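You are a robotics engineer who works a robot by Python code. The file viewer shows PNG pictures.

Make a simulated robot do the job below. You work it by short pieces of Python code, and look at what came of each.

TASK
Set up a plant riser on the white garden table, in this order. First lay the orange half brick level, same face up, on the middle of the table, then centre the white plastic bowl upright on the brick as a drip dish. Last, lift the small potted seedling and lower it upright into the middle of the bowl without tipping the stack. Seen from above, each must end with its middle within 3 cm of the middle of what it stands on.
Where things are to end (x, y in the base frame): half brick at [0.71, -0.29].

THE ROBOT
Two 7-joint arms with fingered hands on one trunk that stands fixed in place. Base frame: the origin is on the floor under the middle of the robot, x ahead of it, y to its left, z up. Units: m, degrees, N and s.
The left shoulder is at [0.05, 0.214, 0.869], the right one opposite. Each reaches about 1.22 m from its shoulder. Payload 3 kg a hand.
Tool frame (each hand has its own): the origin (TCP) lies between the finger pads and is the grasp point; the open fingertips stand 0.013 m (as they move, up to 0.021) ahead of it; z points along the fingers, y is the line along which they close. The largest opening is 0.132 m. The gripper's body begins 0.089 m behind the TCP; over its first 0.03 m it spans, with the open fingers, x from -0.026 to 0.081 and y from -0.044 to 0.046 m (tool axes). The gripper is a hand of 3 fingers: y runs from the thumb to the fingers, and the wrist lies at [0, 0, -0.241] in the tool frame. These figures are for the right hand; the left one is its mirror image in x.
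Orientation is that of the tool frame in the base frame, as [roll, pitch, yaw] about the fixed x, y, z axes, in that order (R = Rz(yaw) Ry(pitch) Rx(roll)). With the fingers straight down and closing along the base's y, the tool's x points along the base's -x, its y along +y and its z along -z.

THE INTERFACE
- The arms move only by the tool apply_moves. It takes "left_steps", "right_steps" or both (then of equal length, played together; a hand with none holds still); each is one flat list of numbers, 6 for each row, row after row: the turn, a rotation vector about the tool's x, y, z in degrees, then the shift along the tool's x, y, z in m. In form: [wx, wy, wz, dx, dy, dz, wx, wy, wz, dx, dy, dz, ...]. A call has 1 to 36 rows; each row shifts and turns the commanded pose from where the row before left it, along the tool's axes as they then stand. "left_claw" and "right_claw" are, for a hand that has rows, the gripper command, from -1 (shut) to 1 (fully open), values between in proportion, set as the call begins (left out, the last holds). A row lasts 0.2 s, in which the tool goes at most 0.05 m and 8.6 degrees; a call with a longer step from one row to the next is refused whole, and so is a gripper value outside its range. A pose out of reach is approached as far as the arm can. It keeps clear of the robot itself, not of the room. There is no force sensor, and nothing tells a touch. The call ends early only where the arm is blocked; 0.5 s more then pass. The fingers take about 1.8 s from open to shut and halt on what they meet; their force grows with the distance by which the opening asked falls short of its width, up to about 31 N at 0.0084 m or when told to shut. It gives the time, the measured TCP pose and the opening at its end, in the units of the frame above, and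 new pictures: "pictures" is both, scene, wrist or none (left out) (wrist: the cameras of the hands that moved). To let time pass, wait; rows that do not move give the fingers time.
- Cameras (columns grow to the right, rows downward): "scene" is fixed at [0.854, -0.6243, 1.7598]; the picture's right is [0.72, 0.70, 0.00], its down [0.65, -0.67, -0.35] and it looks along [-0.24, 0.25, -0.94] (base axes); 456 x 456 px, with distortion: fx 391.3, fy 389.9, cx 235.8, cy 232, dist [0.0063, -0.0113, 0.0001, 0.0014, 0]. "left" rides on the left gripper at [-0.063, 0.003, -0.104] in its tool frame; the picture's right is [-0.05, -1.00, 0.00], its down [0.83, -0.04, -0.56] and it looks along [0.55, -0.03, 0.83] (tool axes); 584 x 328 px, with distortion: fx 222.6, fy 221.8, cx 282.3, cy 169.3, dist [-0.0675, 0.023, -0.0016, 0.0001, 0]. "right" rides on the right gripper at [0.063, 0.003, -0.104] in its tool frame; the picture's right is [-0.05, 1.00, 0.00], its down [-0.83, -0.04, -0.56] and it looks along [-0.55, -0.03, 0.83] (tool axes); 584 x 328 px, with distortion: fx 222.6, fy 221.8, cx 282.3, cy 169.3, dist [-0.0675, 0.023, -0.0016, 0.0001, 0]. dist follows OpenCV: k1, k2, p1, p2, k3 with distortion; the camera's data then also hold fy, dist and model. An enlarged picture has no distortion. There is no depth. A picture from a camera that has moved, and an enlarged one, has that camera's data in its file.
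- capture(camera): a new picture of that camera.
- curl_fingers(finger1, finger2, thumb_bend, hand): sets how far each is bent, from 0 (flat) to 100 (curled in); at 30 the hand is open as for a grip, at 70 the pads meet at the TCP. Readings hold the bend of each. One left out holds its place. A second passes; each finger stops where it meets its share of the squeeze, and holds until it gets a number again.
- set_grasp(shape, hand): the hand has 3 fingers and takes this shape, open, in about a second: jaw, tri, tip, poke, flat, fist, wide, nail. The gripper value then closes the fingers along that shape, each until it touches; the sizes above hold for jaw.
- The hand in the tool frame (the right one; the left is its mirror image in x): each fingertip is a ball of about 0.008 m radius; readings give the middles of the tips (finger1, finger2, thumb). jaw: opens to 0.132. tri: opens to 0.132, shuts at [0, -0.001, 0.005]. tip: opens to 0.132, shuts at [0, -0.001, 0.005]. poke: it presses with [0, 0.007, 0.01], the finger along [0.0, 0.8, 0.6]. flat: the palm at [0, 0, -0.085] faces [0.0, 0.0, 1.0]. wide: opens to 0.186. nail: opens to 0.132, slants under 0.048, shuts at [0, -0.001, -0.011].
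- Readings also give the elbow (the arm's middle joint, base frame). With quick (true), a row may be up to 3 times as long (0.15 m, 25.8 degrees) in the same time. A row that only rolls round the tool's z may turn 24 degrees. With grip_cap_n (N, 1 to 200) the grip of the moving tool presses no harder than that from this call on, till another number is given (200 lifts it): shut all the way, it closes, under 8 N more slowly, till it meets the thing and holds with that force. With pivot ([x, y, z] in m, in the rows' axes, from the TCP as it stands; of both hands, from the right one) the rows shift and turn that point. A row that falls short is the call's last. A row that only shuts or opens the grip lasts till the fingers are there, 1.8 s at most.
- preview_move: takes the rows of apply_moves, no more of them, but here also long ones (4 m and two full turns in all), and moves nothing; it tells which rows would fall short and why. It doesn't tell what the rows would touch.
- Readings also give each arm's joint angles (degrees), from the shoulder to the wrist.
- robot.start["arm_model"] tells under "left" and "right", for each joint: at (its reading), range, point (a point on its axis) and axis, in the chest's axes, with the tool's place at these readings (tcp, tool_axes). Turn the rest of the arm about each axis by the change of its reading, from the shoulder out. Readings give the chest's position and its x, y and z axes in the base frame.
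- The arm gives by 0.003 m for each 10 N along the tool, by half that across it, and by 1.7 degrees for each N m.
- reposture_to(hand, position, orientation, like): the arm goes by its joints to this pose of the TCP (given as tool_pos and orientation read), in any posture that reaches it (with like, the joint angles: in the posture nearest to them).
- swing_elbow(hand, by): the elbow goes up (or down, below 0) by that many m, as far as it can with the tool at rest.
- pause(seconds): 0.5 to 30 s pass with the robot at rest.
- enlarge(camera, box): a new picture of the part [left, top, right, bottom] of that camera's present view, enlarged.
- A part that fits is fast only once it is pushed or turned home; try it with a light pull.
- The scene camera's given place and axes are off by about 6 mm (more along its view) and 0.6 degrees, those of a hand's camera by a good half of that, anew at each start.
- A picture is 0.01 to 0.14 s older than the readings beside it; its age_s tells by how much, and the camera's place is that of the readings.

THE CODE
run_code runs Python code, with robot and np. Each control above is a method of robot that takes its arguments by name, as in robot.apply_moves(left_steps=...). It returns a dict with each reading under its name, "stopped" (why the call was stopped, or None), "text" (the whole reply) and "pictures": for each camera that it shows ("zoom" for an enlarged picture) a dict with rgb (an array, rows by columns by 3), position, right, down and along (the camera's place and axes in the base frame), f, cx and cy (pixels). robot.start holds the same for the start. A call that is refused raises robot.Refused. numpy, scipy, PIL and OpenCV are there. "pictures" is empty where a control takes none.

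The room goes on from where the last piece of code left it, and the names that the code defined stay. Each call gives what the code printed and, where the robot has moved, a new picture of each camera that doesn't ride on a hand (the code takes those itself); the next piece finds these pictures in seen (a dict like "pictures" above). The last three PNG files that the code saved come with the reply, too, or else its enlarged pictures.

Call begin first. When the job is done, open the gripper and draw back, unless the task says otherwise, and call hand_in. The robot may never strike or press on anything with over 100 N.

Request:
begin()

```text
The code runs in /workdir/runs/start0.
t: 0.0
left_tool_pos: [0.6296, -0.018, 0.995]
left_orientation: [180.0, 0.0, 154.8]
left_gripper_width: 0.132
left_shape: jaw
left_bend: [30.0, 30.0, 30.0]
left_fingertips: [[-0.0119, 0.0737, 0.0055], [0.0123, 0.0738, 0.0055], [-0.0002, -0.0747, 0.0049]]
left_joint angles: [-16.9, 12.2, -3.6, 15.1, 5.8, 27.6, 85.2]
left_elbow: [0.4057, 0.0638, 1.3643]
right_tool_pos: [0.5649, -0.6418, 0.9748]
right_orientation: [179.9, 0.1, 154.8]
right_gripper_width: 0.132
right_shape: jaw
right_bend: [30.0, 30.0, 30.0]
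right_fingertips: [[0.013, 0.0738, 0.0053], [-0.0119, 0.0742, 0.005], [0.0008, -0.0751, 0.0042]]
right_joint angles: [32.5, 15.0, 5.1, 12.0, -7.2, 28.9, -104.0]
right_elbow: [0.3771, -0.4885, 1.3327]
chest position: [0.0007, -0.0001, 0.9541]
chest axes: [[1.0, 0.0, 0.0], [0.0, 1.0, 0.0], [0.0, 0.0, 1.0]]
at 0 s; pictures: scene
```

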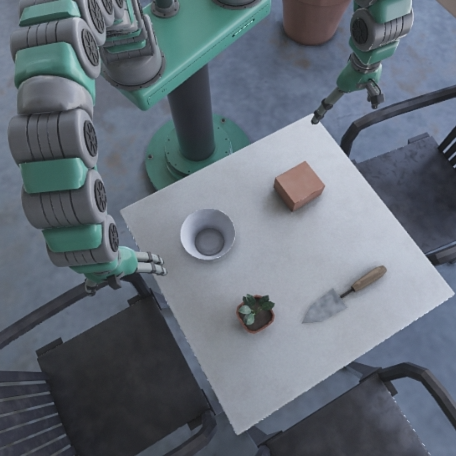

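```python
import numpy as np, json
from PIL import Image
s=robot.start
print(s.keys())
for k,v in s.items():
    if k not in('pictures','text'): print(k,v)
print({k:(v if k!='rgb' else v.shape) for k,v in s['pictures']['scene'].items()})
z=robot.enlarge(camera='scene',box=[150,130,410,390])
print({k:(v if k!='rgb' else v.shape) for k,v in z['pictures']['zoom'].items()})
Image.fromarray(z['pictures']['zoom']['rgb']).save('z.png')
for c in('left','right'):
    r=robot.capture(camera=c)
    print({k:(v if k!='rgb' else v.shape) for k,v in r['pictures'][c].items()})
    Image.fromarray(r['pictures'][c]['rgb']).save(c+'.png')
```

```text
dict_keys(['stopped', 'text', 't', 'left_tool_pos', 'left_orientation', 'left_gripper_width', 'left_shape', 'left_bend', 'left_fingertips', 'left_joint angles', 'left_elbow', 'right_tool_pos', 'right_orientation', 'right_gripper_width', 'right_shape', 'right_bend', 'right_fingertips', 'right_joint angles', 'right_elbow', 'chest position', 'chest axes', 'pictures', 'arm_model'])
stopped None
t 0.0
left_tool_pos [0.6296, -0.018, 0.995]
left_orientation [180.0, 0.0, 154.8]
left_gripper_width 0.132
left_shape jaw
left_bend [30.0, 30.0, 30.0]
left_fingertips [[-0.0119, 0.0737, 0.0055], [0.0123, 0.0738, 0.0055], [-0.0002, -0.0747, 0.0049]]
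left_joint angles [-16.9, 12.2, -3.6, 15.1, 5.8, 27.6, 85.2]
left_elbow [0.4057, 0.0638, 1.3643]
right_tool_pos [0.5649, -0.6418, 0.9748]
right_orientation [179.9, 0.1, 154.8]
right_gripper_width 0.132
right_shape jaw
right_bend [30.0, 30.0, 30.0]
right_fingertips [[0.013, 0.0738, 0.0053], [-0.0119, 0.0742, 0.005], [0.0008, -0.0751, 0.0042]]
right_joint angles [32.5, 15.0, 5.1, 12.0, -7.2, 28.9, -104.0]
right_elbow [0.3771, -0.4885, 1.3327]
chest position [0.0007, -0.0001, 0.9541]
chest axes [[1.0, 0.0, 0.0], [0.0, 1.0, 0.0], [0.0, 0.0, 1.0]]
arm_model {'left': {'at': [-16.87, 12.18, -3.61, 15.11, 5.85, 27.61, 85.18], 'range': [[-141.0, 141.0], [-24.0, 37.0], [-36.0, 36.0], [-17.0, 37.0], [-164.0, 164.0], [-39.0, 39.0], [-172.0, 172.0]], 'point': [[0.05, 0.2137, -0.085], [0.0952, 0.2, 0.1431], [0.1801, 0.1693, 0.2647], [0.4075, 0.0652, 0.4114], [0.478, 0.0389, 0.402], [0.63, -0.0178, 0.2834], [0.63, -0.0178, 0.2234]], 'axis': [[0.0, 0.0, 1.0], [0.8704, 2.871, 0.0], [-1.5377, 0.4662, 1.1909], [1.4381, 3.7106, 0.4043], [-0.9296, 0.3467, 0.1249], [1.0483, 2.8109, 0.0], [0.0001, 0.0, 1.0]], 'slides': [False, False, False, False, False, False, False], 'tcp': [0.63, -0.0178, 0.0421], 'tool_axes': [[-0.9043, 0.427, 0.0001], [0.427, 0.9043, 0.0], [-0.0001, 0.0, -1.0]]}, 'right': {'at': [32.52, 14.97, 5.07, 12.0, -7.18, 28.9, -104.01], 'range': [[-141.0, 141.0], [-24.0, 37.0], [-36.0, 36.0], [-17.0, 37.0], [-164.0, 164.0], [-39.0, 39.0], [-172.0, 172.0]], 'point': [[0.05, -0.2138, -0.085], [0.0984, -0.2446, 0.1388], [0.1848, -0.3076, 0.2459], [0.377, -0.4887, 0.3771], [0.4355, -0.5366, 0.3727], [0.564, -0.6417, 0.2622], [0.564, -0.6417, 0.2022]], 'axis': [[0.0, 0.0, -1.0], [1.6127, 2.5296, 0.0], [1.1944, -0.7614, -1.412], [2.5359, 3.0529, 0.4987], [0.7726, -0.6323, -0.0578], [1.9001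, 2.3216, -0.0001], [-0.0002, 0.0001, -1.0]], 'slides': [False, False, False, False, False, False, False], 'tcp': [0.5639, -0.6417, 0.0209], 'tool_axes': [[-0.9042, 0.4272, 0.0003], [0.4272, 0.9042, 0.0], [-0.0002, 0.0001, -1.0]]}}
{'position': array([ 0.854 , -0.6243,  1.7598]), 'right': array([0.7181, 0.6959, 0.    ]), 'down': array([ 0.6517, -0.6724, -0.351 ]), 'along': array([-0.2442,  0.252 , -0.9364]), 'f': 391.3, 'cx': 235.8, 'cy': 232.0, 'fy': 389.9, 'dist': array([ 0.0063, -0.0113,  0.0001,  0.0014,  0.    ]), 'model': 'radial', 'age_s': 0.03, 'rgb': (456, 456, 3)}
{'position': array([ 0.854 , -0.6243,  1.7598]), 'right': array([0.7181, 0.6959, 0.    ]), 'down': array([ 0.6517, -0.6724, -0.351 ]), 'along': array([-0.2442,  0.252 , -0.9364]), 'f': 683.8, 'cx': 151.2, 'cy': 178.8, 'age_s': 0.03, 'rgb': (456, 456, 3)}
{'position': array([ 0.6893, -0.0409,  1.0972]), 'right': array([-3.802e-01, -9.249e-01,  7.000e-04]), 'down': array([-0.7688,  0.3165,  0.5558]), 'along': array([-0.5142,  0.2108, -0.8314]), 'f': 222.6, 'cx': 282.3, 'cy': 169.3, 'fy': 221.8, 'dist': array([-0.0675,  0.023 , -0.0016,  0.0001,  0.    ]), 'model': 'radial', 'age_s': 0.024, 'rgb': (328, 584, 3)}
{'position': array([ 0.5087, -0.612 ,  1.0783]), 'right': array([4.731e-01, 8.810e-01, 1.000e-04]), 'down': array([ 0.7321, -0.3933,  0.5564]), 'along': array([ 0.4902, -0.2631, -0.831 ]), 'f': 222.6, 'cx': 282.3, 'cy': 169.3, 'fy': 221.8, 'dist': array([-0.0675,  0.023 , -0.0016,  0.0001,  0.    ]), 'model': 'radial', 'age_s': 0.023, 'rgb': (328, 584, 3)}
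at 0 s; pictures: z.png, left.png, right.png
```

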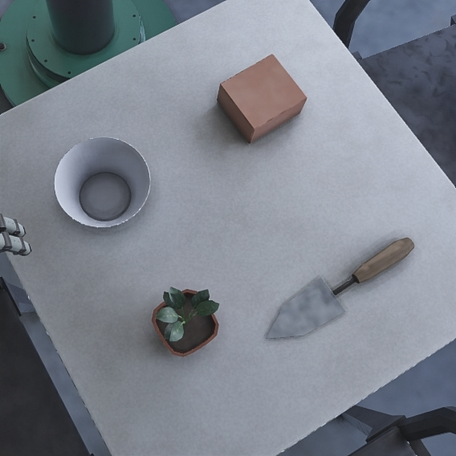

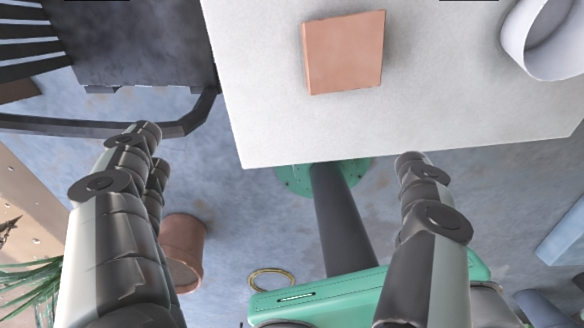

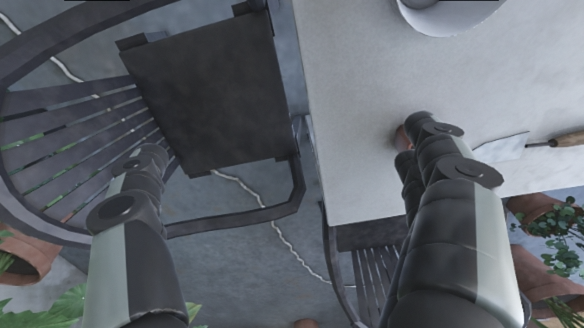

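```python
import cv2
from scipy.spatial.transform import Rotation as Rot
def ray(p,u,v):
    fx=p['f']; fy=p.get('fy',fx)
    if 'dist' in p and p['dist'] is not None:
        K=np.array([[fx,0,p['cx']],[0,fy,p['cy']],[0,0,1]])
        xy=cv2.undistortPoints(np.array([[[u,v]]],float),K,np.array(p['dist'],float))[0,0]
    else: xy=np.array([(u-p['cx'])/fx,(v-p['cy'])/fy])
    d=np.array(p['along'])+xy[0]*np.array(p['right'])+xy[1]*np.array(p['down'])
    return np.array(p['position']),d/np.linalg.norm(d)
def onz(p,u,v,z):
    o,d=ray(p,u,v); return o+d*(z-o[2])/d[2]
def tri(obs):
    A=np.zeros((3,3));b=np.zeros(3);rs=[]
    for p,u,v in obs:
        o,d=ray(p,u,v);M=np.eye(3)-np.outer(d,d);A+=M;b+=M@o;rs.append((o,M))
    x=np.linalg.solve(A,b)
    return x,[round(float(np.linalg.norm(M@(x-o))),4) for o,M in rs]
def proj(p,X):
    X=np.atleast_2d(X)-np.array(p['position'])
    c=np.stack([X@np.array(p['right']),X@np.array(p['down']),X@np.array(p['along'])],1)
    fx=p['f']; fy=p.get('fy',fx)
    K=np.array([[fx,0,p['cx']],[0,fy,p['cy']],[0,0,1]])
    d=np.array(p['dist'],float) if p.get('dist') is not None else np.zeros(5)
    return cv2.projectPoints(c.reshape(-1,1,3),np.zeros(3),np.zeros(3),K,d)[0].reshape(-1,2)
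np.set_printoptions(precision=4,suppress=True)
S0=s['pictures']['scene']
L0=robot.capture(camera='left')['pictures']['left']
R0=robot.capture(camera='right')['pictures']['right']
print(tri([(S0,316,113),(L0,243,168)]))
print(tri([(S0,121,210),(L0,571,137)]))
print(tri([(S0,237,433),(R0,328,224)]))
def zoom(cam,box,name):
    z=robot.enlarge(camera=cam,box=box)['pictures']['zoom']
    Image.fromarray(z['rgb']).save(name); return z
Zb=zoom('scene',[262,148,338,224],'zb.png')
Zw=zoom('scene',[170,197,246,273],'zw.png')
Zp=zoom('scene',[218,275,294,351],'zp.png')
```

```text
(array([0.48  , 0.135 , 0.7065]), [0.0022, 0.0022])
(array([ 0.2825, -0.525 ,  0.6927]), [0.001, 0.001])
(array([ 0.9436, -0.713 ,  0.6871]), [0.0001, 0.0001])
at 0 s; pictures: zb.png, zw.png, zp.png
```

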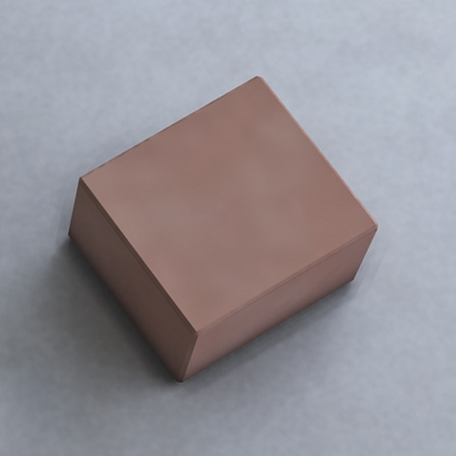

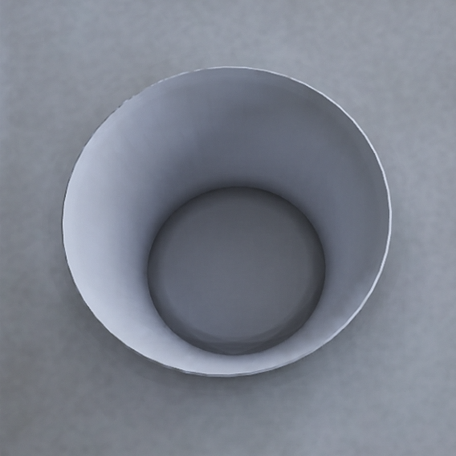

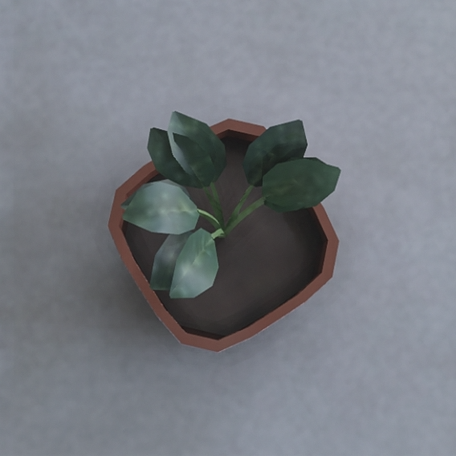

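```python
for uv in [(121,210),(316,113),(453,293),(237,433)]: print('tab',onz(S0,*uv,0.70))
Image.fromarray(L0['rgb']).resize((1752,984),Image.LANCZOS).save('L0.png')
print('brick')
for a,b in [((80,178),(382,85)),((259,75),(310,95)),((378,226),(303,22)),((197,333),(386,10))]:
    print(tri([(Zb,*a),(L0,*b)]))
for a in [(68,236),(180,382),(354,279)]: print(onz(Zb,*a,0.70))
for z in (0.76,0.78):
  print('bowl',[onz(Zw,*a,z) for a in [(62,222),(391,222),(226,67),(226,376)]])
print('bowl bottom',[onz(Zw,*a,0.703) for a in [(148,270),(326,270),(237,186),(237,355)]])
for z in (0.76,0.78):
  print('pot',[onz(Zp,*a,z) for a in [(108,222),(116,190),(229,119),(265,126),(339,241),(332,277),(218,351),(182,344)]])
```

```text
tab [ 0.2853 -0.5253  0.7   ]
tab [0.4758 0.1415 0.7   ]
tab [ 1.1264 -0.0554  0.7   ]
tab [ 0.9426 -0.712   0.7   ]
brick
(array([ 0.5575, -0.1519,  0.7501]), [0.0022, 0.0022])
(array([ 0.5819, -0.0449,  0.7453]), [0.0028, 0.0028])
(array([ 0.6783, -0.0684,  0.7471]), [0.0031, 0.0031])
(array([ 0.6521, -0.1734,  0.7485]), [0.0019, 0.0019])
[ 0.5582 -0.1566  0.7   ]
[ 0.6518 -0.1777  0.7   ]
[ 0.6774 -0.0746  0.7   ]
bowl [array([ 0.4887, -0.4648,  0.76  ]), array([ 0.5963, -0.3605,  0.76  ]), array([ 0.4872, -0.3587,  0.76  ]), array([ 0.5945, -0.4639,  0.76  ])]
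bowl [array([ 0.496, -0.468,  0.78 ]), array([ 0.6015, -0.3658,  0.78  ]), array([ 0.4945, -0.364 ,  0.78  ]), array([ 0.5996, -0.4672,  0.78  ])]
bowl bottom [array([ 0.5152, -0.4438,  0.703 ]), array([ 0.5763, -0.3846,  0.703 ]), array([ 0.5151, -0.384 ,  0.703 ]), array([ 0.576, -0.444,  0.703])]
pot [array([ 0.7446, -0.511 ,  0.76  ]), array([ 0.7376, -0.4989,  0.76  ]), array([ 0.7514, -0.4432,  0.76  ]), array([ 0.7646, -0.4346,  0.76  ]), array([ 0.8203, -0.4488,  0.76  ]), array([ 0.8282, -0.4619,  0.76  ]), array([ 0.8145, -0.5174,  0.76  ]), array([ 0.8018, -0.5257,  0.76  ])]
pot [array([ 0.7468, -0.5133,  0.78  ]), array([ 0.74  , -0.5014,  0.78  ]), array([ 0.7534, -0.4468,  0.78  ]), array([ 0.7664, -0.4384,  0.78  ]), array([ 0.8209, -0.4523,  0.78  ]), array([ 0.8287, -0.4652,  0.78  ]), array([ 0.8153, -0.5195,  0.78  ]), array([ 0.8028, -0.5277,  0.78  ])]
at 0 s; pictures: L0.png
```

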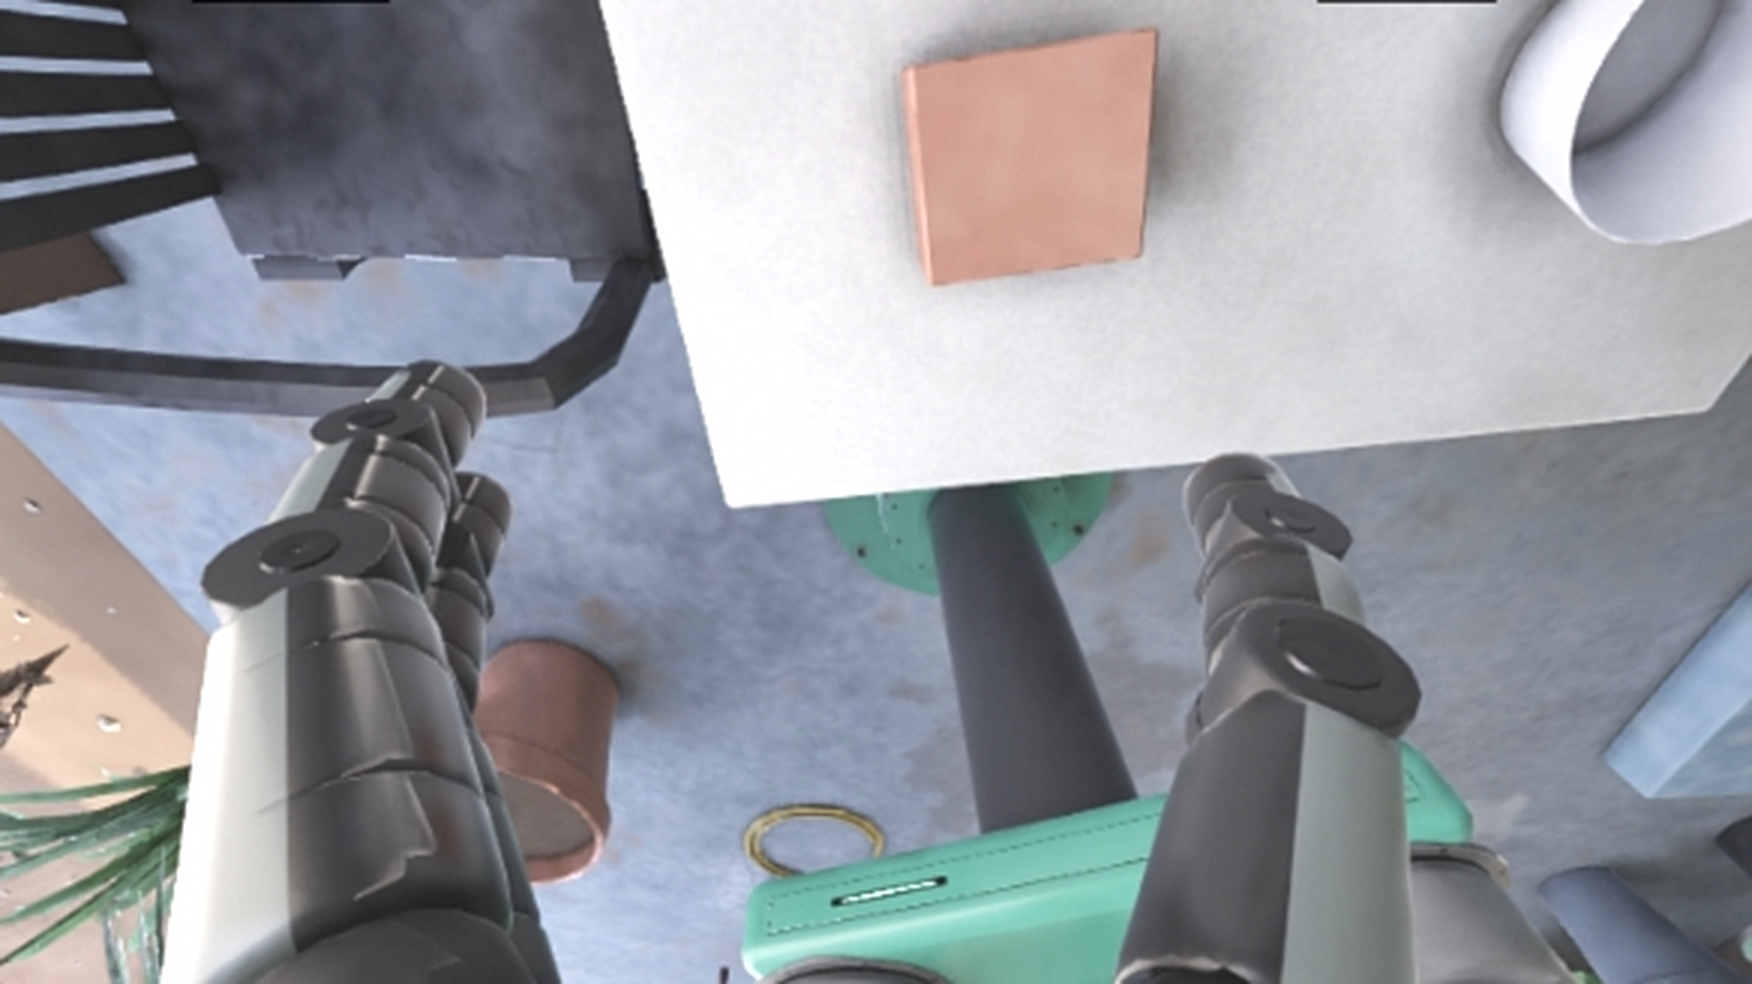

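```python
ST={'r':robot.start}
def pose(h,r=None):
    r=r or ST['r']
    return np.array(r[h+'_tool_pos']),Rot.from_euler('xyz',r[h+'_orientation'],degrees=True)
CMD={h:pose(h) for h in('left','right')}
def down(theta):
    c,s_=np.cos(np.radians(theta)),np.sin(np.radians(theta))
    return Rot.from_matrix(np.array([[-s_,c,0],[c,s_,0],[0,0,-1]]).T)
def rows(p0,R0,p1,R1,step=0.03,ang=7,ease=True):
    p1=np.array(p1,float)
    rv=(R0.inv()*R1).as_rotvec()
    n=max(1,int(np.ceil(max(np.linalg.norm(p1-p0)/step,np.degrees(np.linalg.norm(rv))/ang))))
    if ease and n>=3:
        w=np.r_[0.35,0.7,np.ones(n-1),0.7,0.35]
    else: w=np.ones(n)
    ts=np.cumsum(w)/w.sum()
    out=[];p=p0;R=R0
    for t in ts:
        pn=p0+(p1-p0)*t;Rn=R0*Rot.from_rotvec(rv*t)
        out.append(list(np.degrees((R.inv()*Rn).as_rotvec()))+list(R.inv().apply(pn-p)))
        p,R=pn,Rn
    return out
def rep(h,r):
    print(h,'t',r['t'],'pos',r[h+'_tool_pos'],'ori',r[h+'_orientation'],'w',r[h+'_gripper_width'],'j',r[h+'_joint angles'],'stopped',r['stopped'])
def go(h,p=None,R=None,step=0.03,ang=7,claw=None,quiet=False,**kw):
    p0,R0=CMD[h]
    p=p0 if p is None else np.array(p,float); R=R0 if R is None else R
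    rs=rows(p0,R0,p,R,step,ang)
    for i in range(0,len(rs),36):
        a={h+'_steps':[float(x) for row in rs[i:i+36] for x in row]}
        if claw is not None: a[h+'_claw']=claw
        r=robot.apply_moves(**a,**kw); ST['r']=r
        if r['stopped']:
            print('STOPPED',r['text']); CMD[h]=pose(h); return r
    CMD[h]=(p,R)
    if not quiet:
        rep(h,r); pm,Rm=pose(h); print('   err',pm-p,np.degrees((Rm*R.inv()).as_rotvec()))
    return r
def prev(h,p,R,**kw):
    p0,R0=CMD[h]
    rs=rows(p0,R0,p,R,0.05,8,False)
    print(robot.preview_move(**{h+'_steps':[float(x) for row in rs for x in row]})['text'])
def cap(c,name=None,sc=2):
    p=robot.capture(camera=c)['pictures'][c]
    if name:
        im=Image.fromarray(p['rgb']); im.resize((im.width*sc,im.height*sc),Image.LANCZOS).save(name)
    return p
prev('left',[0.617,-0.11,0.90],down(-13))
r=go('left',[0.617,-0.11,0.92],down(-13))
L1=cap('left','L1.png')
```

```text
every row is in reach
left fingertips at the last pose, as now bent (base frame): [[0.687, -0.138, 0.896], [0.692, -0.115, 0.896], [0.544, -0.093, 0.897]]
left t 3.5 pos [0.6175, -0.1098, 0.9207] ori [179.8, -0.2, 76.9] w 0.132 j [-27.3, 14.5, -1.9, 15.5, 2.7, 24.8, 16.1] stopped None
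   err [0.0005 0.0002 0.0007] [ 0.1497 -0.24   -0.1003]
at 4 s; pictures: scene, L1.png
```

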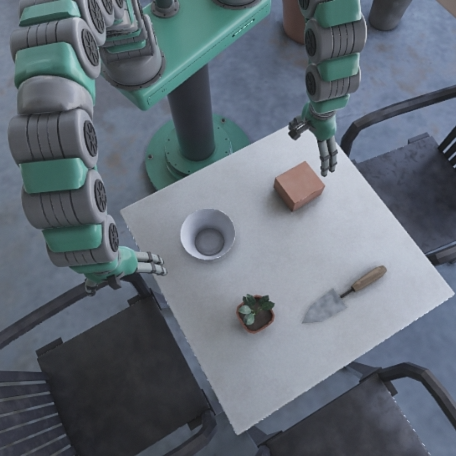

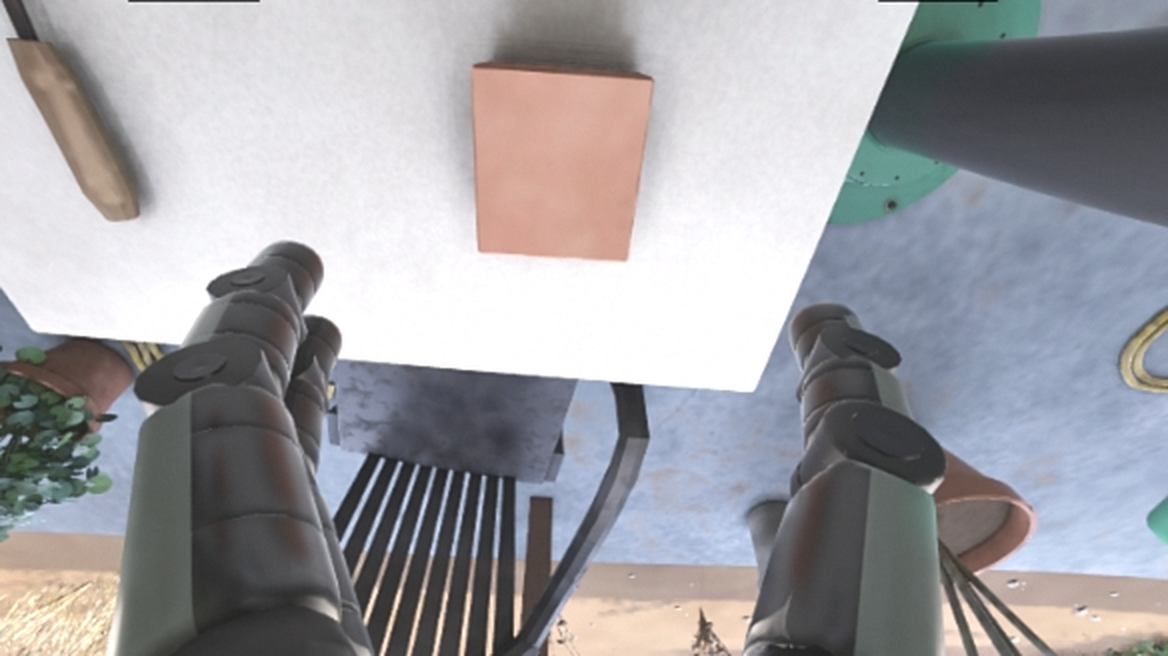

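```python
r=go('left',[0.66,-0.24,0.90],down(-13))
L2=cap('left','L2.png')
r=go('left',[0.617,-0.11,0.83],down(-13))
L3=cap('left','L3.png')
```

```text
left t 5.6 pos [0.66, -0.2392, 0.9021] ori [179.9, -0.1, 76.7] w 0.132 j [-30.2, 22.5, -4.3, 3.8, 3.1, 32.3, 25.3] stopped None
   err [0.     0.0008 0.0021] [ 0.0746 -0.1201 -0.3001]
left t 7.9 pos [0.6177, -0.1098, 0.8294] ori [179.9, -0.1, 76.7] w 0.132 j [-26.7, 16.2, -2.7, 17.3, 3.8, 20.6, 15.6] stopped None
   err [ 0.0007  0.0002 -0.0006] [ 0.0746 -0.1201 -0.3001]
at 8 s; pictures: scene, L2.png, L3.png
```

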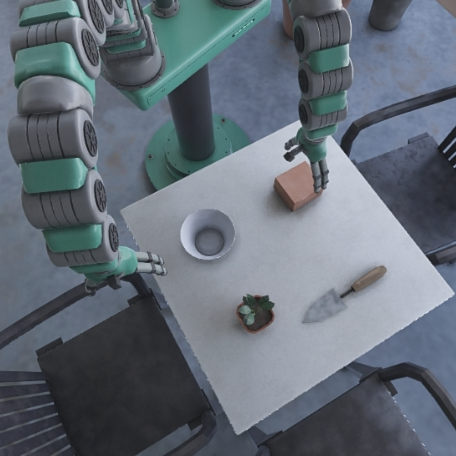

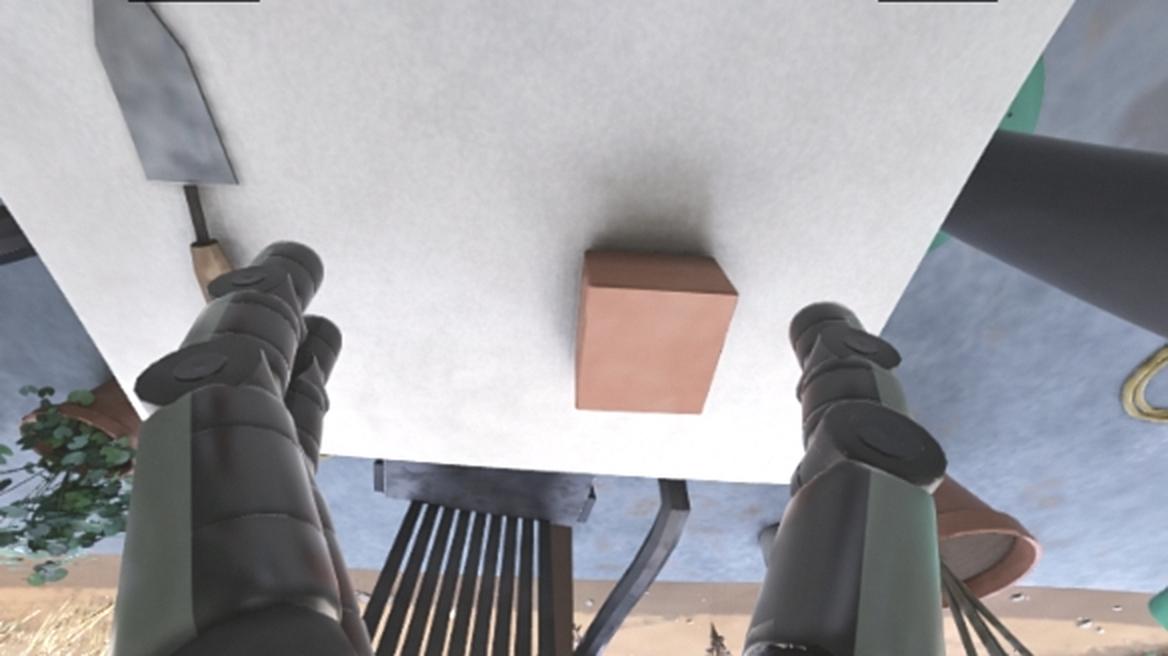

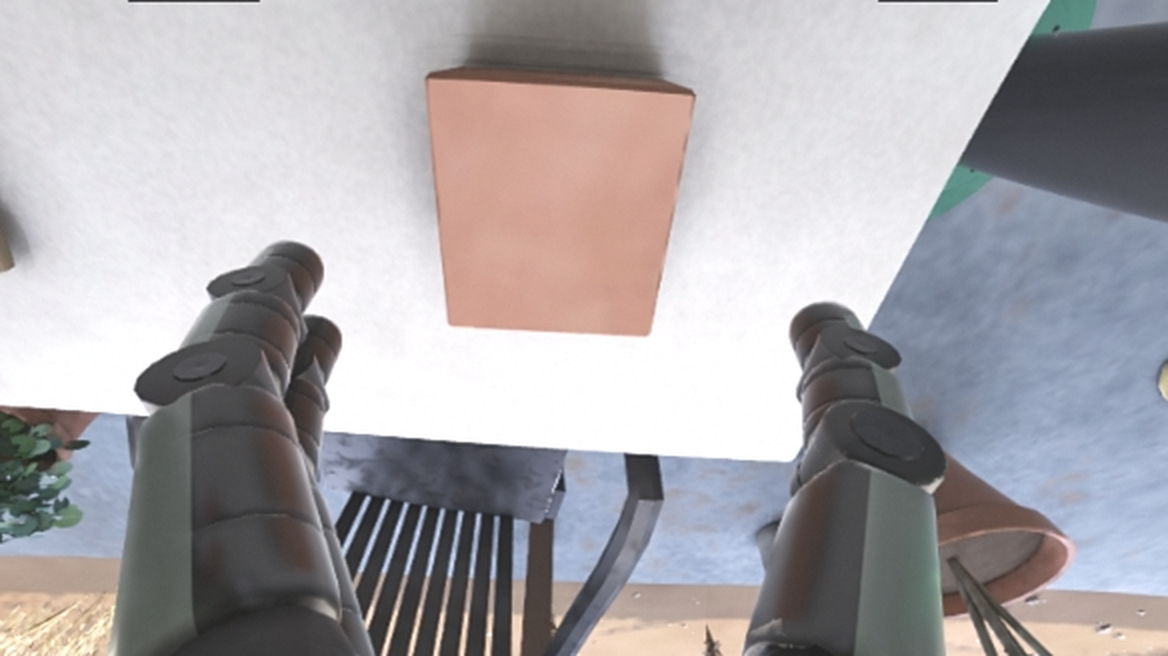

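```python
def o2(p,u,v,sc=2): return (p,(u+0.5)/sc-0.5,(v+0.5)/sc-0.5)
A=[[(473,68),(588,285),(427,78)],[(654,80),(738,294),(695,95)],[(628,261),(702,414),(650,336)],[(479,251),(576,409),(449,325)]]
A0=[(1158,29),(1142,256),(935,285),(915,68)]
C=[]
for a,a0 in zip(A,A0):
    x,e=tri([o2(p,*uv) for p,uv in zip((L1,L2,L3),a)]);print(x,e, tri([o2(p,*uv) for p,uv in zip((L1,L2,L3),a)]+[o2(L0,*a0,3)]));C.append(x)
C=np.array(C);print(C.mean(0),[np.linalg.norm(C[i]-C[i-1]) for i in range(4)])
print(np.degrees(np.arctan2(*(C[0]-C[1]+C[3]-C[2])[1::-1])))
print(tri([o2(L2,585,251),o2(L3,462,67),o2(L1,490,62)]),tri([o2(L2,713,257),o2(L3,660,79),o2(L1,638,73)]))
print(tri([o2(L0,729,507,3),o2(L1,754,391),o2(L3,797,462)]))
```

```text
[ 0.6574 -0.1718  0.7465] [0.0006, 0.0001, 0.0005] (array([ 0.6565, -0.1723,  0.7492]), [0.0011, 0.0012, 0.0004, 0.0015])
[ 0.5613 -0.1485  0.7472] [0.0005, 0.0, 0.0005] (array([ 0.5616, -0.1492,  0.7494]), [0.001, 0.0007, 0.0003, 0.001])
[ 0.5862 -0.0437  0.7472] [0.0007, 0.0007, 0.0003] (array([ 0.5866, -0.0465,  0.751 ]), [0.0014, 0.0009, 0.0002, 0.0006])
[ 0.6826 -0.069   0.7491] [0.0003, 0.0002, 0.0003] (array([ 0.6817, -0.0697,  0.7505]), [0.0008, 0.0007, 0.0004, 0.0015])
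[ 0.6219 -0.1083  0.7475] [np.float64(0.10585107907344384), np.float64(0.09887847564741309), np.float64(0.1077100685015254), np.float64(0.09961055935028895)]
-14.153358856952567
(array([ 0.6561, -0.1728,  0.6914]), [0.0013, 0.0011, 0.0004]) (array([ 0.5629, -0.1505,  0.6909]), [0.0006, 0.0016, 0.0013])
(array([0.4719, 0.1417, 0.6917]), [0.001, 0.0017, 0.0026])
at 8 s; pictures: none, as the robot has not moved
```

```python
prev('left',[0.71,-0.29,0.76],down(-14))
prev('left',[0.71,-0.29,0.717],down(-14))
r=go('left',[0.6215,-0.109,0.775],down(-14),step=0.02)
L4=cap('left','L4.png')
```

```text
left hand would fall short: row 5 (row 5: the arm can't take that pose from this posture; short by 0.022 m and 0.0 degrees; no clear posture reaches the last pose from here; it does with the tool turned by [8.0, -13.0, 0.0] degrees about the base axes)
left fingertips at the last pose, as now bent (base frame): [[0.779, -0.32, 0.756], [0.785, -0.296, 0.756], [0.637, -0.272, 0.757]]
left hand would fall short: row 5 (row 5: the arm can't take that pose from this posture; short by 0.022 m and 0.0 degrees; no clear posture reaches the last pose from here; it does with the tool turned by [8.0, -13.0, 0.0] degrees about the base axes)
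left fingertips at the last pose, as now bent (base frame): [[0.779, -0.32, 0.713], [0.785, -0.296, 0.713], [0.637, -0.272, 0.714]]
left t 9.4 pos [0.6216, -0.1079, 0.7743] ori [-179.9, -0.2, 76.1] w 0.132 j [-26.4, 17.8, -2.8, 17.6, 3.7, 18.7, 15.0] stopped None
   err [ 0.0001  0.0011 -0.0007] [0.2182 0.0488 0.1002]
at 9 s; pictures: scene, L4.png
```

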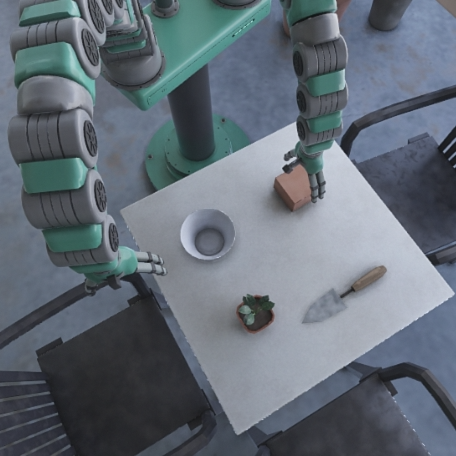

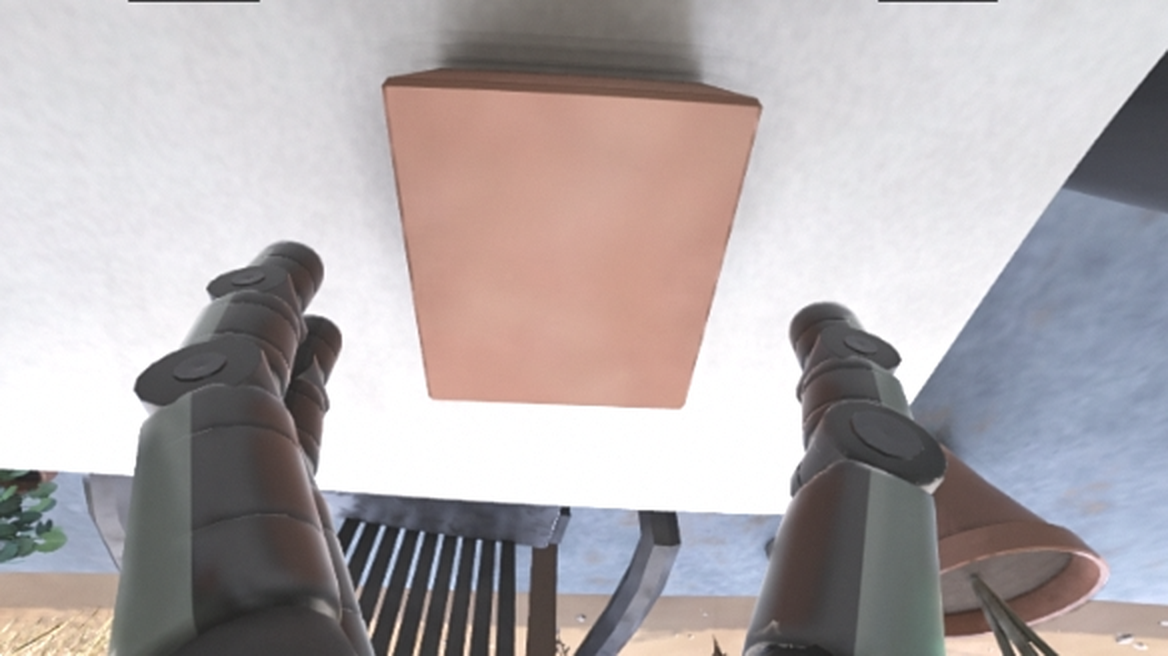

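```python
r=go('left',[0.6215,-0.109,0.95])
r=go('left',[0.58,0.25,1.02],step=0.04)
for P in ([0.56,-0.40,0.95],[0.6215,-0.109,0.718],[0.71,-0.29,0.718],[0.71,-0.29,0.95],[0.783,-0.48,0.74],[0.783,-0.48,0.95],[0.545,-0.414,0.74]): prev('right',P,down(-14))
r=go('right',[0.5649,-0.6418,1.0])
r=go('right',[0.57,-0.40,0.95],down(-14))
R1=cap('right','R1.png')
```

```text
left t 11.7 pos [0.621, -0.1096, 0.9505] ori [180.0, -0.2, 76.1] w 0.132 j [-25.8, 14.4, -2.8, 14.2, 3.9, 26.7, 15.2] stopped None
   err [-0.0005 -0.0006  0.0005] [ 0.1941 -0.0482  0.1   ]
left t 14.7 pos [0.5809, 0.2488, 1.022] ori [179.9, 0.1, 75.8] w 0.132 j [-5.7, 6.9, 8.2, 20.4, -15.7, 25.8, -10.9] stopped None
   err [ 0.0009 -0.0012  0.002 ] [-0.1213 -0.0726 -0.1999]
every row is in reach
right fingertips at the last pose, as now bent (base frame): [[0.634, -0.406, 0.944], [0.628, -0.43, 0.944], [0.487, -0.382, 0.946]]
every row is in reach
right fingertips at the last pose, as now bent (base frame): [[0.695, -0.116, 0.712], [0.69, -0.139, 0.712], [0.548, -0.091, 0.714]]
every row is in reach
right fingertips at the last pose, as now bent (base frame): [[0.784, -0.297, 0.712], [0.778, -0.32, 0.712], [0.636, -0.272, 0.713]]
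every row is in reach
right fingertips at the last pose, as now bent (base frame): [[0.784, -0.296, 0.944], [0.778, -0.32, 0.944], [0.637, -0.272, 0.945]]
every row is in reach
right fingertips at the last pose, as now bent (base frame): [[0.856, -0.487, 0.734], [0.85, -0.51, 0.734], [0.709, -0.462, 0.735]]
right hand would fall short: row 10 (row 10: joint 6 at its end (1 is at the shoulder); short by 0.01 m and 3.0 degrees; no clear posture reaches the last pose from here; it does with the tool turned by [8.0, -13.0, 0.0] degrees about the base axes)
right fingertips at the last pose, as now bent (base frame): [[0.857, -0.487, 0.944], [0.851, -0.51, 0.944], [0.709, -0.462, 0.945]]
every row is in reach
right fingertips at the last pose, as now bent (base frame): [[0.618, -0.421, 0.734], [0.613, -0.444, 0.734], [0.471, -0.396, 0.736]]
right t 15.4 pos [0.5633, -0.6428, 1.0008] ori [179.9, 0.2, 154.8] w 0.132 j [32.4, 14.8, 5.0, 11.0, -7.2, 30.3, -104.3] stopped None
   err [-0.0016 -0.001   0.0008] [-0.0426 -0.0905 -0.    ]
right t 18.7 pos [0.5683, -0.4002, 0.9504] ori [179.9, 0.1, 75.9] w 0.132 j [26.6, 8.9, -6.8, 21.7, 13.2, 22.1, -11.7] stopped None
   err [-0.0017 -0.0002  0.0004] [-0.1213 -0.0727 -0.0999]
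at 19 s; pictures: scene, R1.png
```

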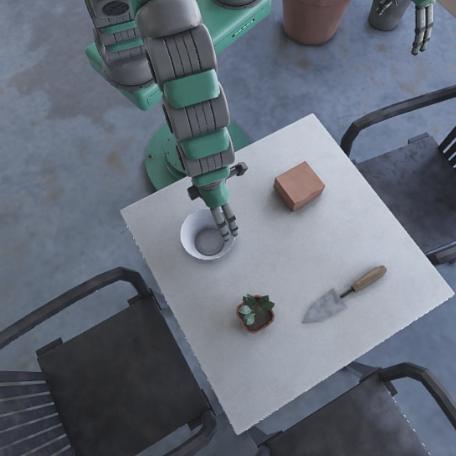

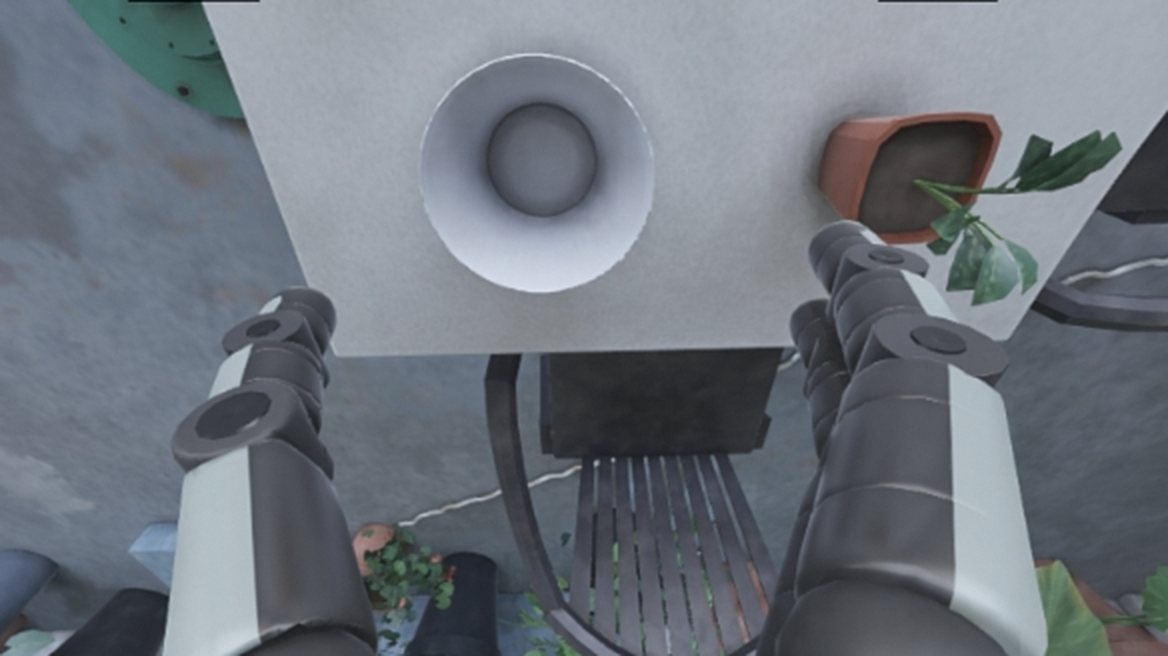

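```python
r=go('right',[0.74,-0.38,0.93],down(-14))
R2=cap('right','R2.png')
r=go('right',[0.70,-0.26,0.86],down(-14))
R3=cap('right','R3.png')
r=go('right',[0.60,-0.25,0.83],down(-14))
R4=cap('right','R4.png')
```

```text
right t 20.9 pos [0.7402, -0.3795, 0.931] ori [-179.9, 0.0, 75.9] w 0.132 j [27.1, 18.2, -9.2, 8.8, 10.5, 29.7, 2.0] stopped None
   err [0.0002 0.0005 0.001 ] [ 0.0243  0.097  -0.1   ]
right t 23.0 pos [0.7013, -0.26, 0.8586] ori [179.9, 0.1, 75.8] w 0.132 j [18.3, 15.3, -11.9, 16.2, 17.6, 22.5, 6.4] stopped None
   err [ 0.0013  0.     -0.0014] [-0.1213 -0.0726 -0.1999]
right t 24.9 pos [0.6011, -0.2502, 0.8287] ori [179.9, 0.0, 75.8] w 0.132 j [13.1, 11.4, -11.3, 24.2, 24.7, 16.5, -2.4] stopped None
   err [ 0.0011 -0.0002 -0.0013] [-0.0244 -0.097  -0.2   ]
at 25 s; pictures: scene, R2.png, R3.png, R4.png
```

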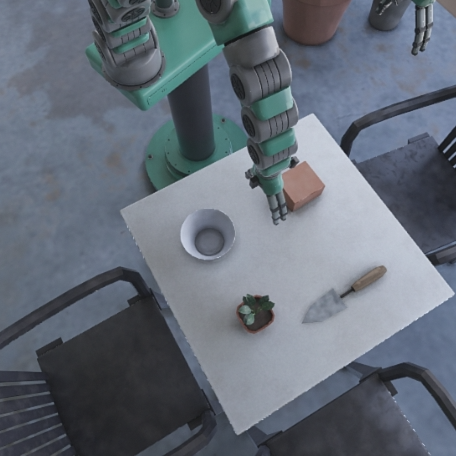

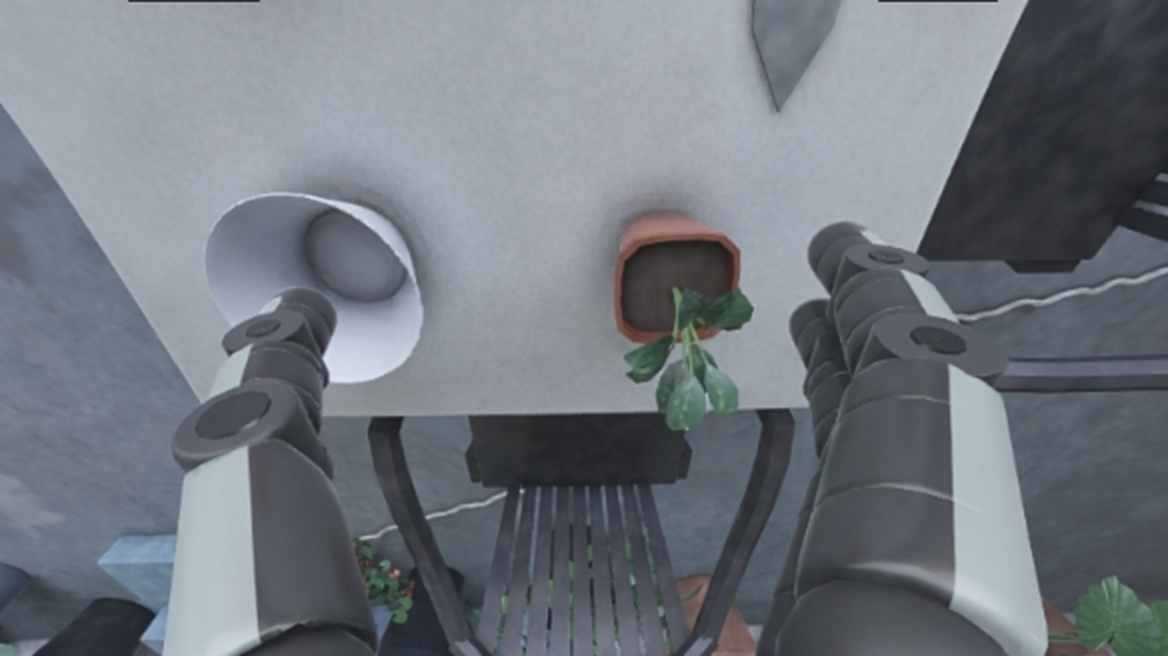

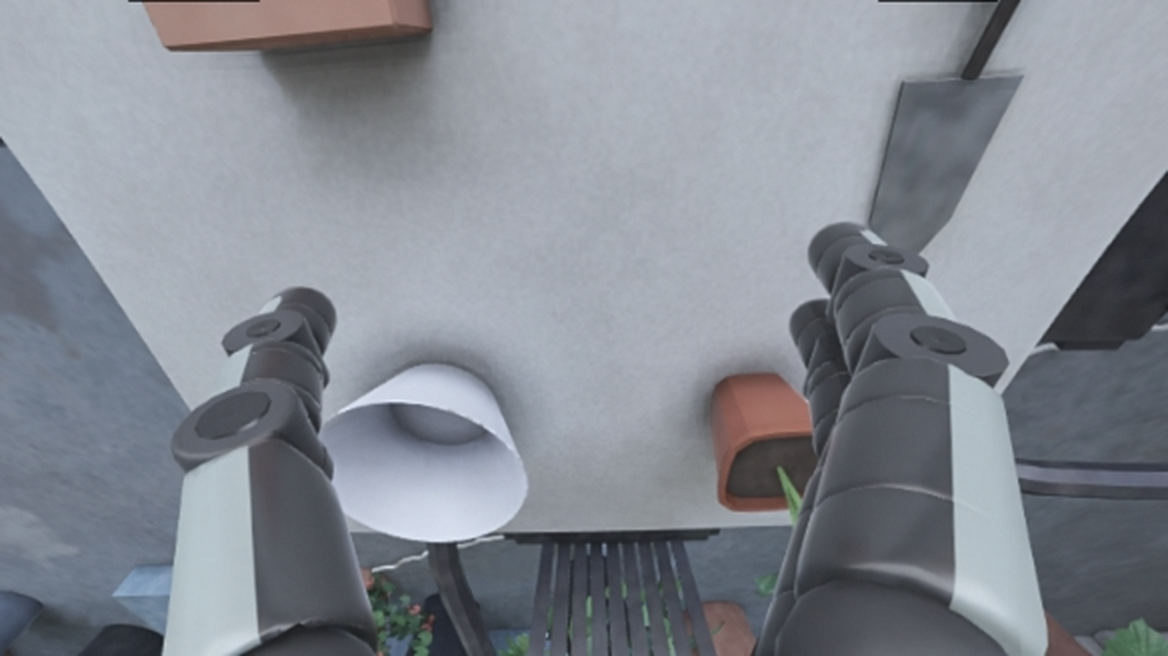

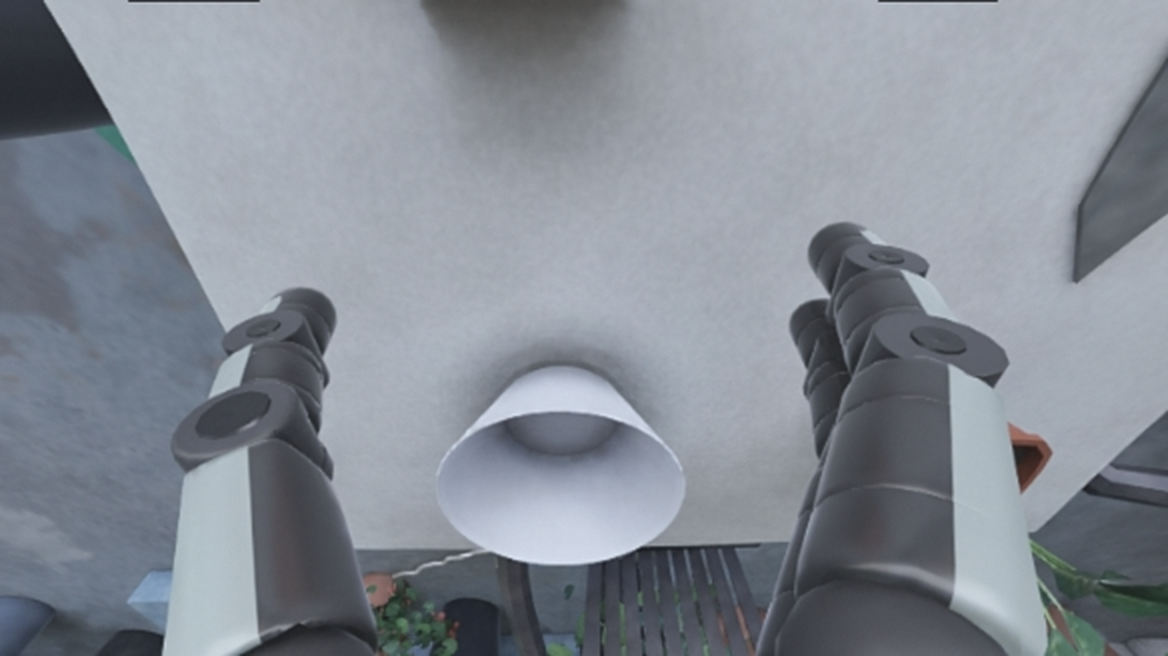

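```python
from scipy.optimize import least_squares
def fitc(obs,x0,fixz=None):
    def f(x):
        z=x[2] if fixz is None else fixz
        return [np.linalg.norm(onz(p,u,v,z)[:2]-x[:2])-x[3] for p,u,v in obs]
    r=least_squares(f,x0);return r.x,np.abs(r.fun).max()
rim=[o2(R1,*a) for a in[(420,170),(654,172),(537,53),(540,293)]]+[o2(R2,*a) for a in[(206,258),(423,320),(275,192),(350,382)]]+[o2(R4,*a) for a in[(437,482),(685,482),(560,411),(560,565)]]+[o2(R3,*a) for a in[(527,485),(440,541),(400,402)]]
print('rim',fitc(rim,[0.54,-0.41,0.77,0.075]))
bot=[o2(R1,*a) for a in[(487,160),(597,160),(541,102),(543,216)]]+[o2(R2,*a) for a in[(304,243),(406,272),(338,210),(370,302)]]+[o2(R4,560,455),o2(R3,445,445)]
print('bot',fitc(bot,[0.54,-0.41,0.70,0.04]))
print('soil',tri([o2(R1,916,182),o2(R2,675,290),o2(R3,780,469)]),tri([o2(R1,916,182),o2(R2,675,290),o2(R3,780,469),(Zp,224,234)]))
print('rimpt',tri([o2(R1,995,115),o2(R2,724,233)]),tri([o2(R1,1002,133),o2(R2,740,251)]))
print('leaf',tri([o2(R1,1122,147),o2(R2,753,311),(Zp,340,172)]))
print('leaf',tri([o2(R1,975,305),o2(R2,685,430)]),tri([o2(R1,975,305),o2(R2,685,430),(Zp,122,212)]))
print('leaf',tri([o2(R1,1032,135),(Zp,302,120)]))
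for z in(0.76,0.77): print([onz(*o2(R2,*a),z) for a in[(615,262),(633,241),(724,233),(740,251),(616,328),(632,343)]])
print([onz(*o2(R3,*a),0.691) for a in[(713,390),(728,376),(775,374)]])
print(tri([o2(R2,779,111),o2(R4,1075,282),(S0,303,323)]),tri([o2(R2,779,111),o2(R4,1075,282)]))
```

```text
rim (array([ 0.5502, -0.4081,  0.7677,  0.0739]), np.float64(0.002689620101603757))
bot (array([ 0.5507, -0.4077,  0.6956,  0.042 ]), np.float64(0.0011993663551698244))
soil (array([ 0.7898, -0.4759,  0.7624]), [0.0007, 0.0003, 0.0006]) (array([ 0.7884, -0.4777,  0.7614]), [0.0021, 0.0022, 0.002, 0.0058])
rimpt (array([ 0.8258, -0.4429,  0.7684]), [0.0012, 0.0012]) (array([ 0.8345, -0.4574,  0.7666]), [0.0002, 0.0002])
leaf (array([ 0.8094, -0.444 ,  0.8552]), [0.0012, 0.0034, 0.0037])
leaf (array([ 0.7711, -0.517 ,  0.8493]), [0.0009, 0.0009]) (array([ 0.7642, -0.513 ,  0.855 ]), [0.0023, 0.0067, 0.0084])
leaf (array([ 0.7825, -0.4348,  0.8403]), [0.0036, 0.0036])
[array([ 0.7556, -0.4448,  0.76  ]), array([ 0.7702, -0.4339,  0.76  ]), array([ 0.8276, -0.4454,  0.76  ]), array([ 0.8364, -0.461 ,  0.76  ]), array([ 0.7441, -0.4955,  0.76  ]), array([ 0.7524, -0.5119,  0.76  ])]
[array([ 0.7557, -0.4402,  0.77  ]), array([ 0.7698, -0.4297,  0.77  ]), array([ 0.8251, -0.4408,  0.77  ]), array([ 0.8336, -0.4558,  0.77  ]), array([ 0.7447, -0.4891,  0.77  ]), array([ 0.7527, -0.5049,  0.77  ])]
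[array([ 0.765 , -0.4564,  0.691 ]), array([ 0.7781, -0.4454,  0.691 ]), array([ 0.8145, -0.4549,  0.691 ])]
(array([ 0.889 , -0.3977,  0.6945]), [0.0023, 0.0012, 0.0034]) (array([ 0.8913, -0.3974,  0.6934]), [0.0005, 0.0005])
at 25 s; pictures: none, as the robot has not moved
```

```python
r=go('right',[0.6215,-0.109,0.83],down(-14))
r=go('right',[0.6215,-0.109,0.78],down(-14),step=0.02)
R5=cap('right','R5.png')
print(proj(R5,C)*2+0.5)
```

```text
right t 26.9 pos [0.6232, -0.1076, 0.8313] ori [180.0, 0.1, 75.8] w 0.132 j [4.5, 12.4, -15.9, 21.7, 30.4, 18.6, 11.7] stopped None
   err [0.0017 0.0014 0.0013] [-0.097   0.0244 -0.2   ]
right t 28.4 pos [0.6225, -0.1094, 0.7804] ori [180.0, 0.1, 75.8] w 0.132 j [3.5, 13.9, -15.5, 22.3, 30.6, 16.3, 11.0] stopped None
   err [ 0.001  -0.0004  0.0004] [-0.097   0.0244 -0.2   ]
[[692.8644 380.9428]
 [448.0627 393.711 ]
 [367.6212  97.8409]
 [732.3826  80.1327]]
at 28 s; pictures: scene, R5.png
```

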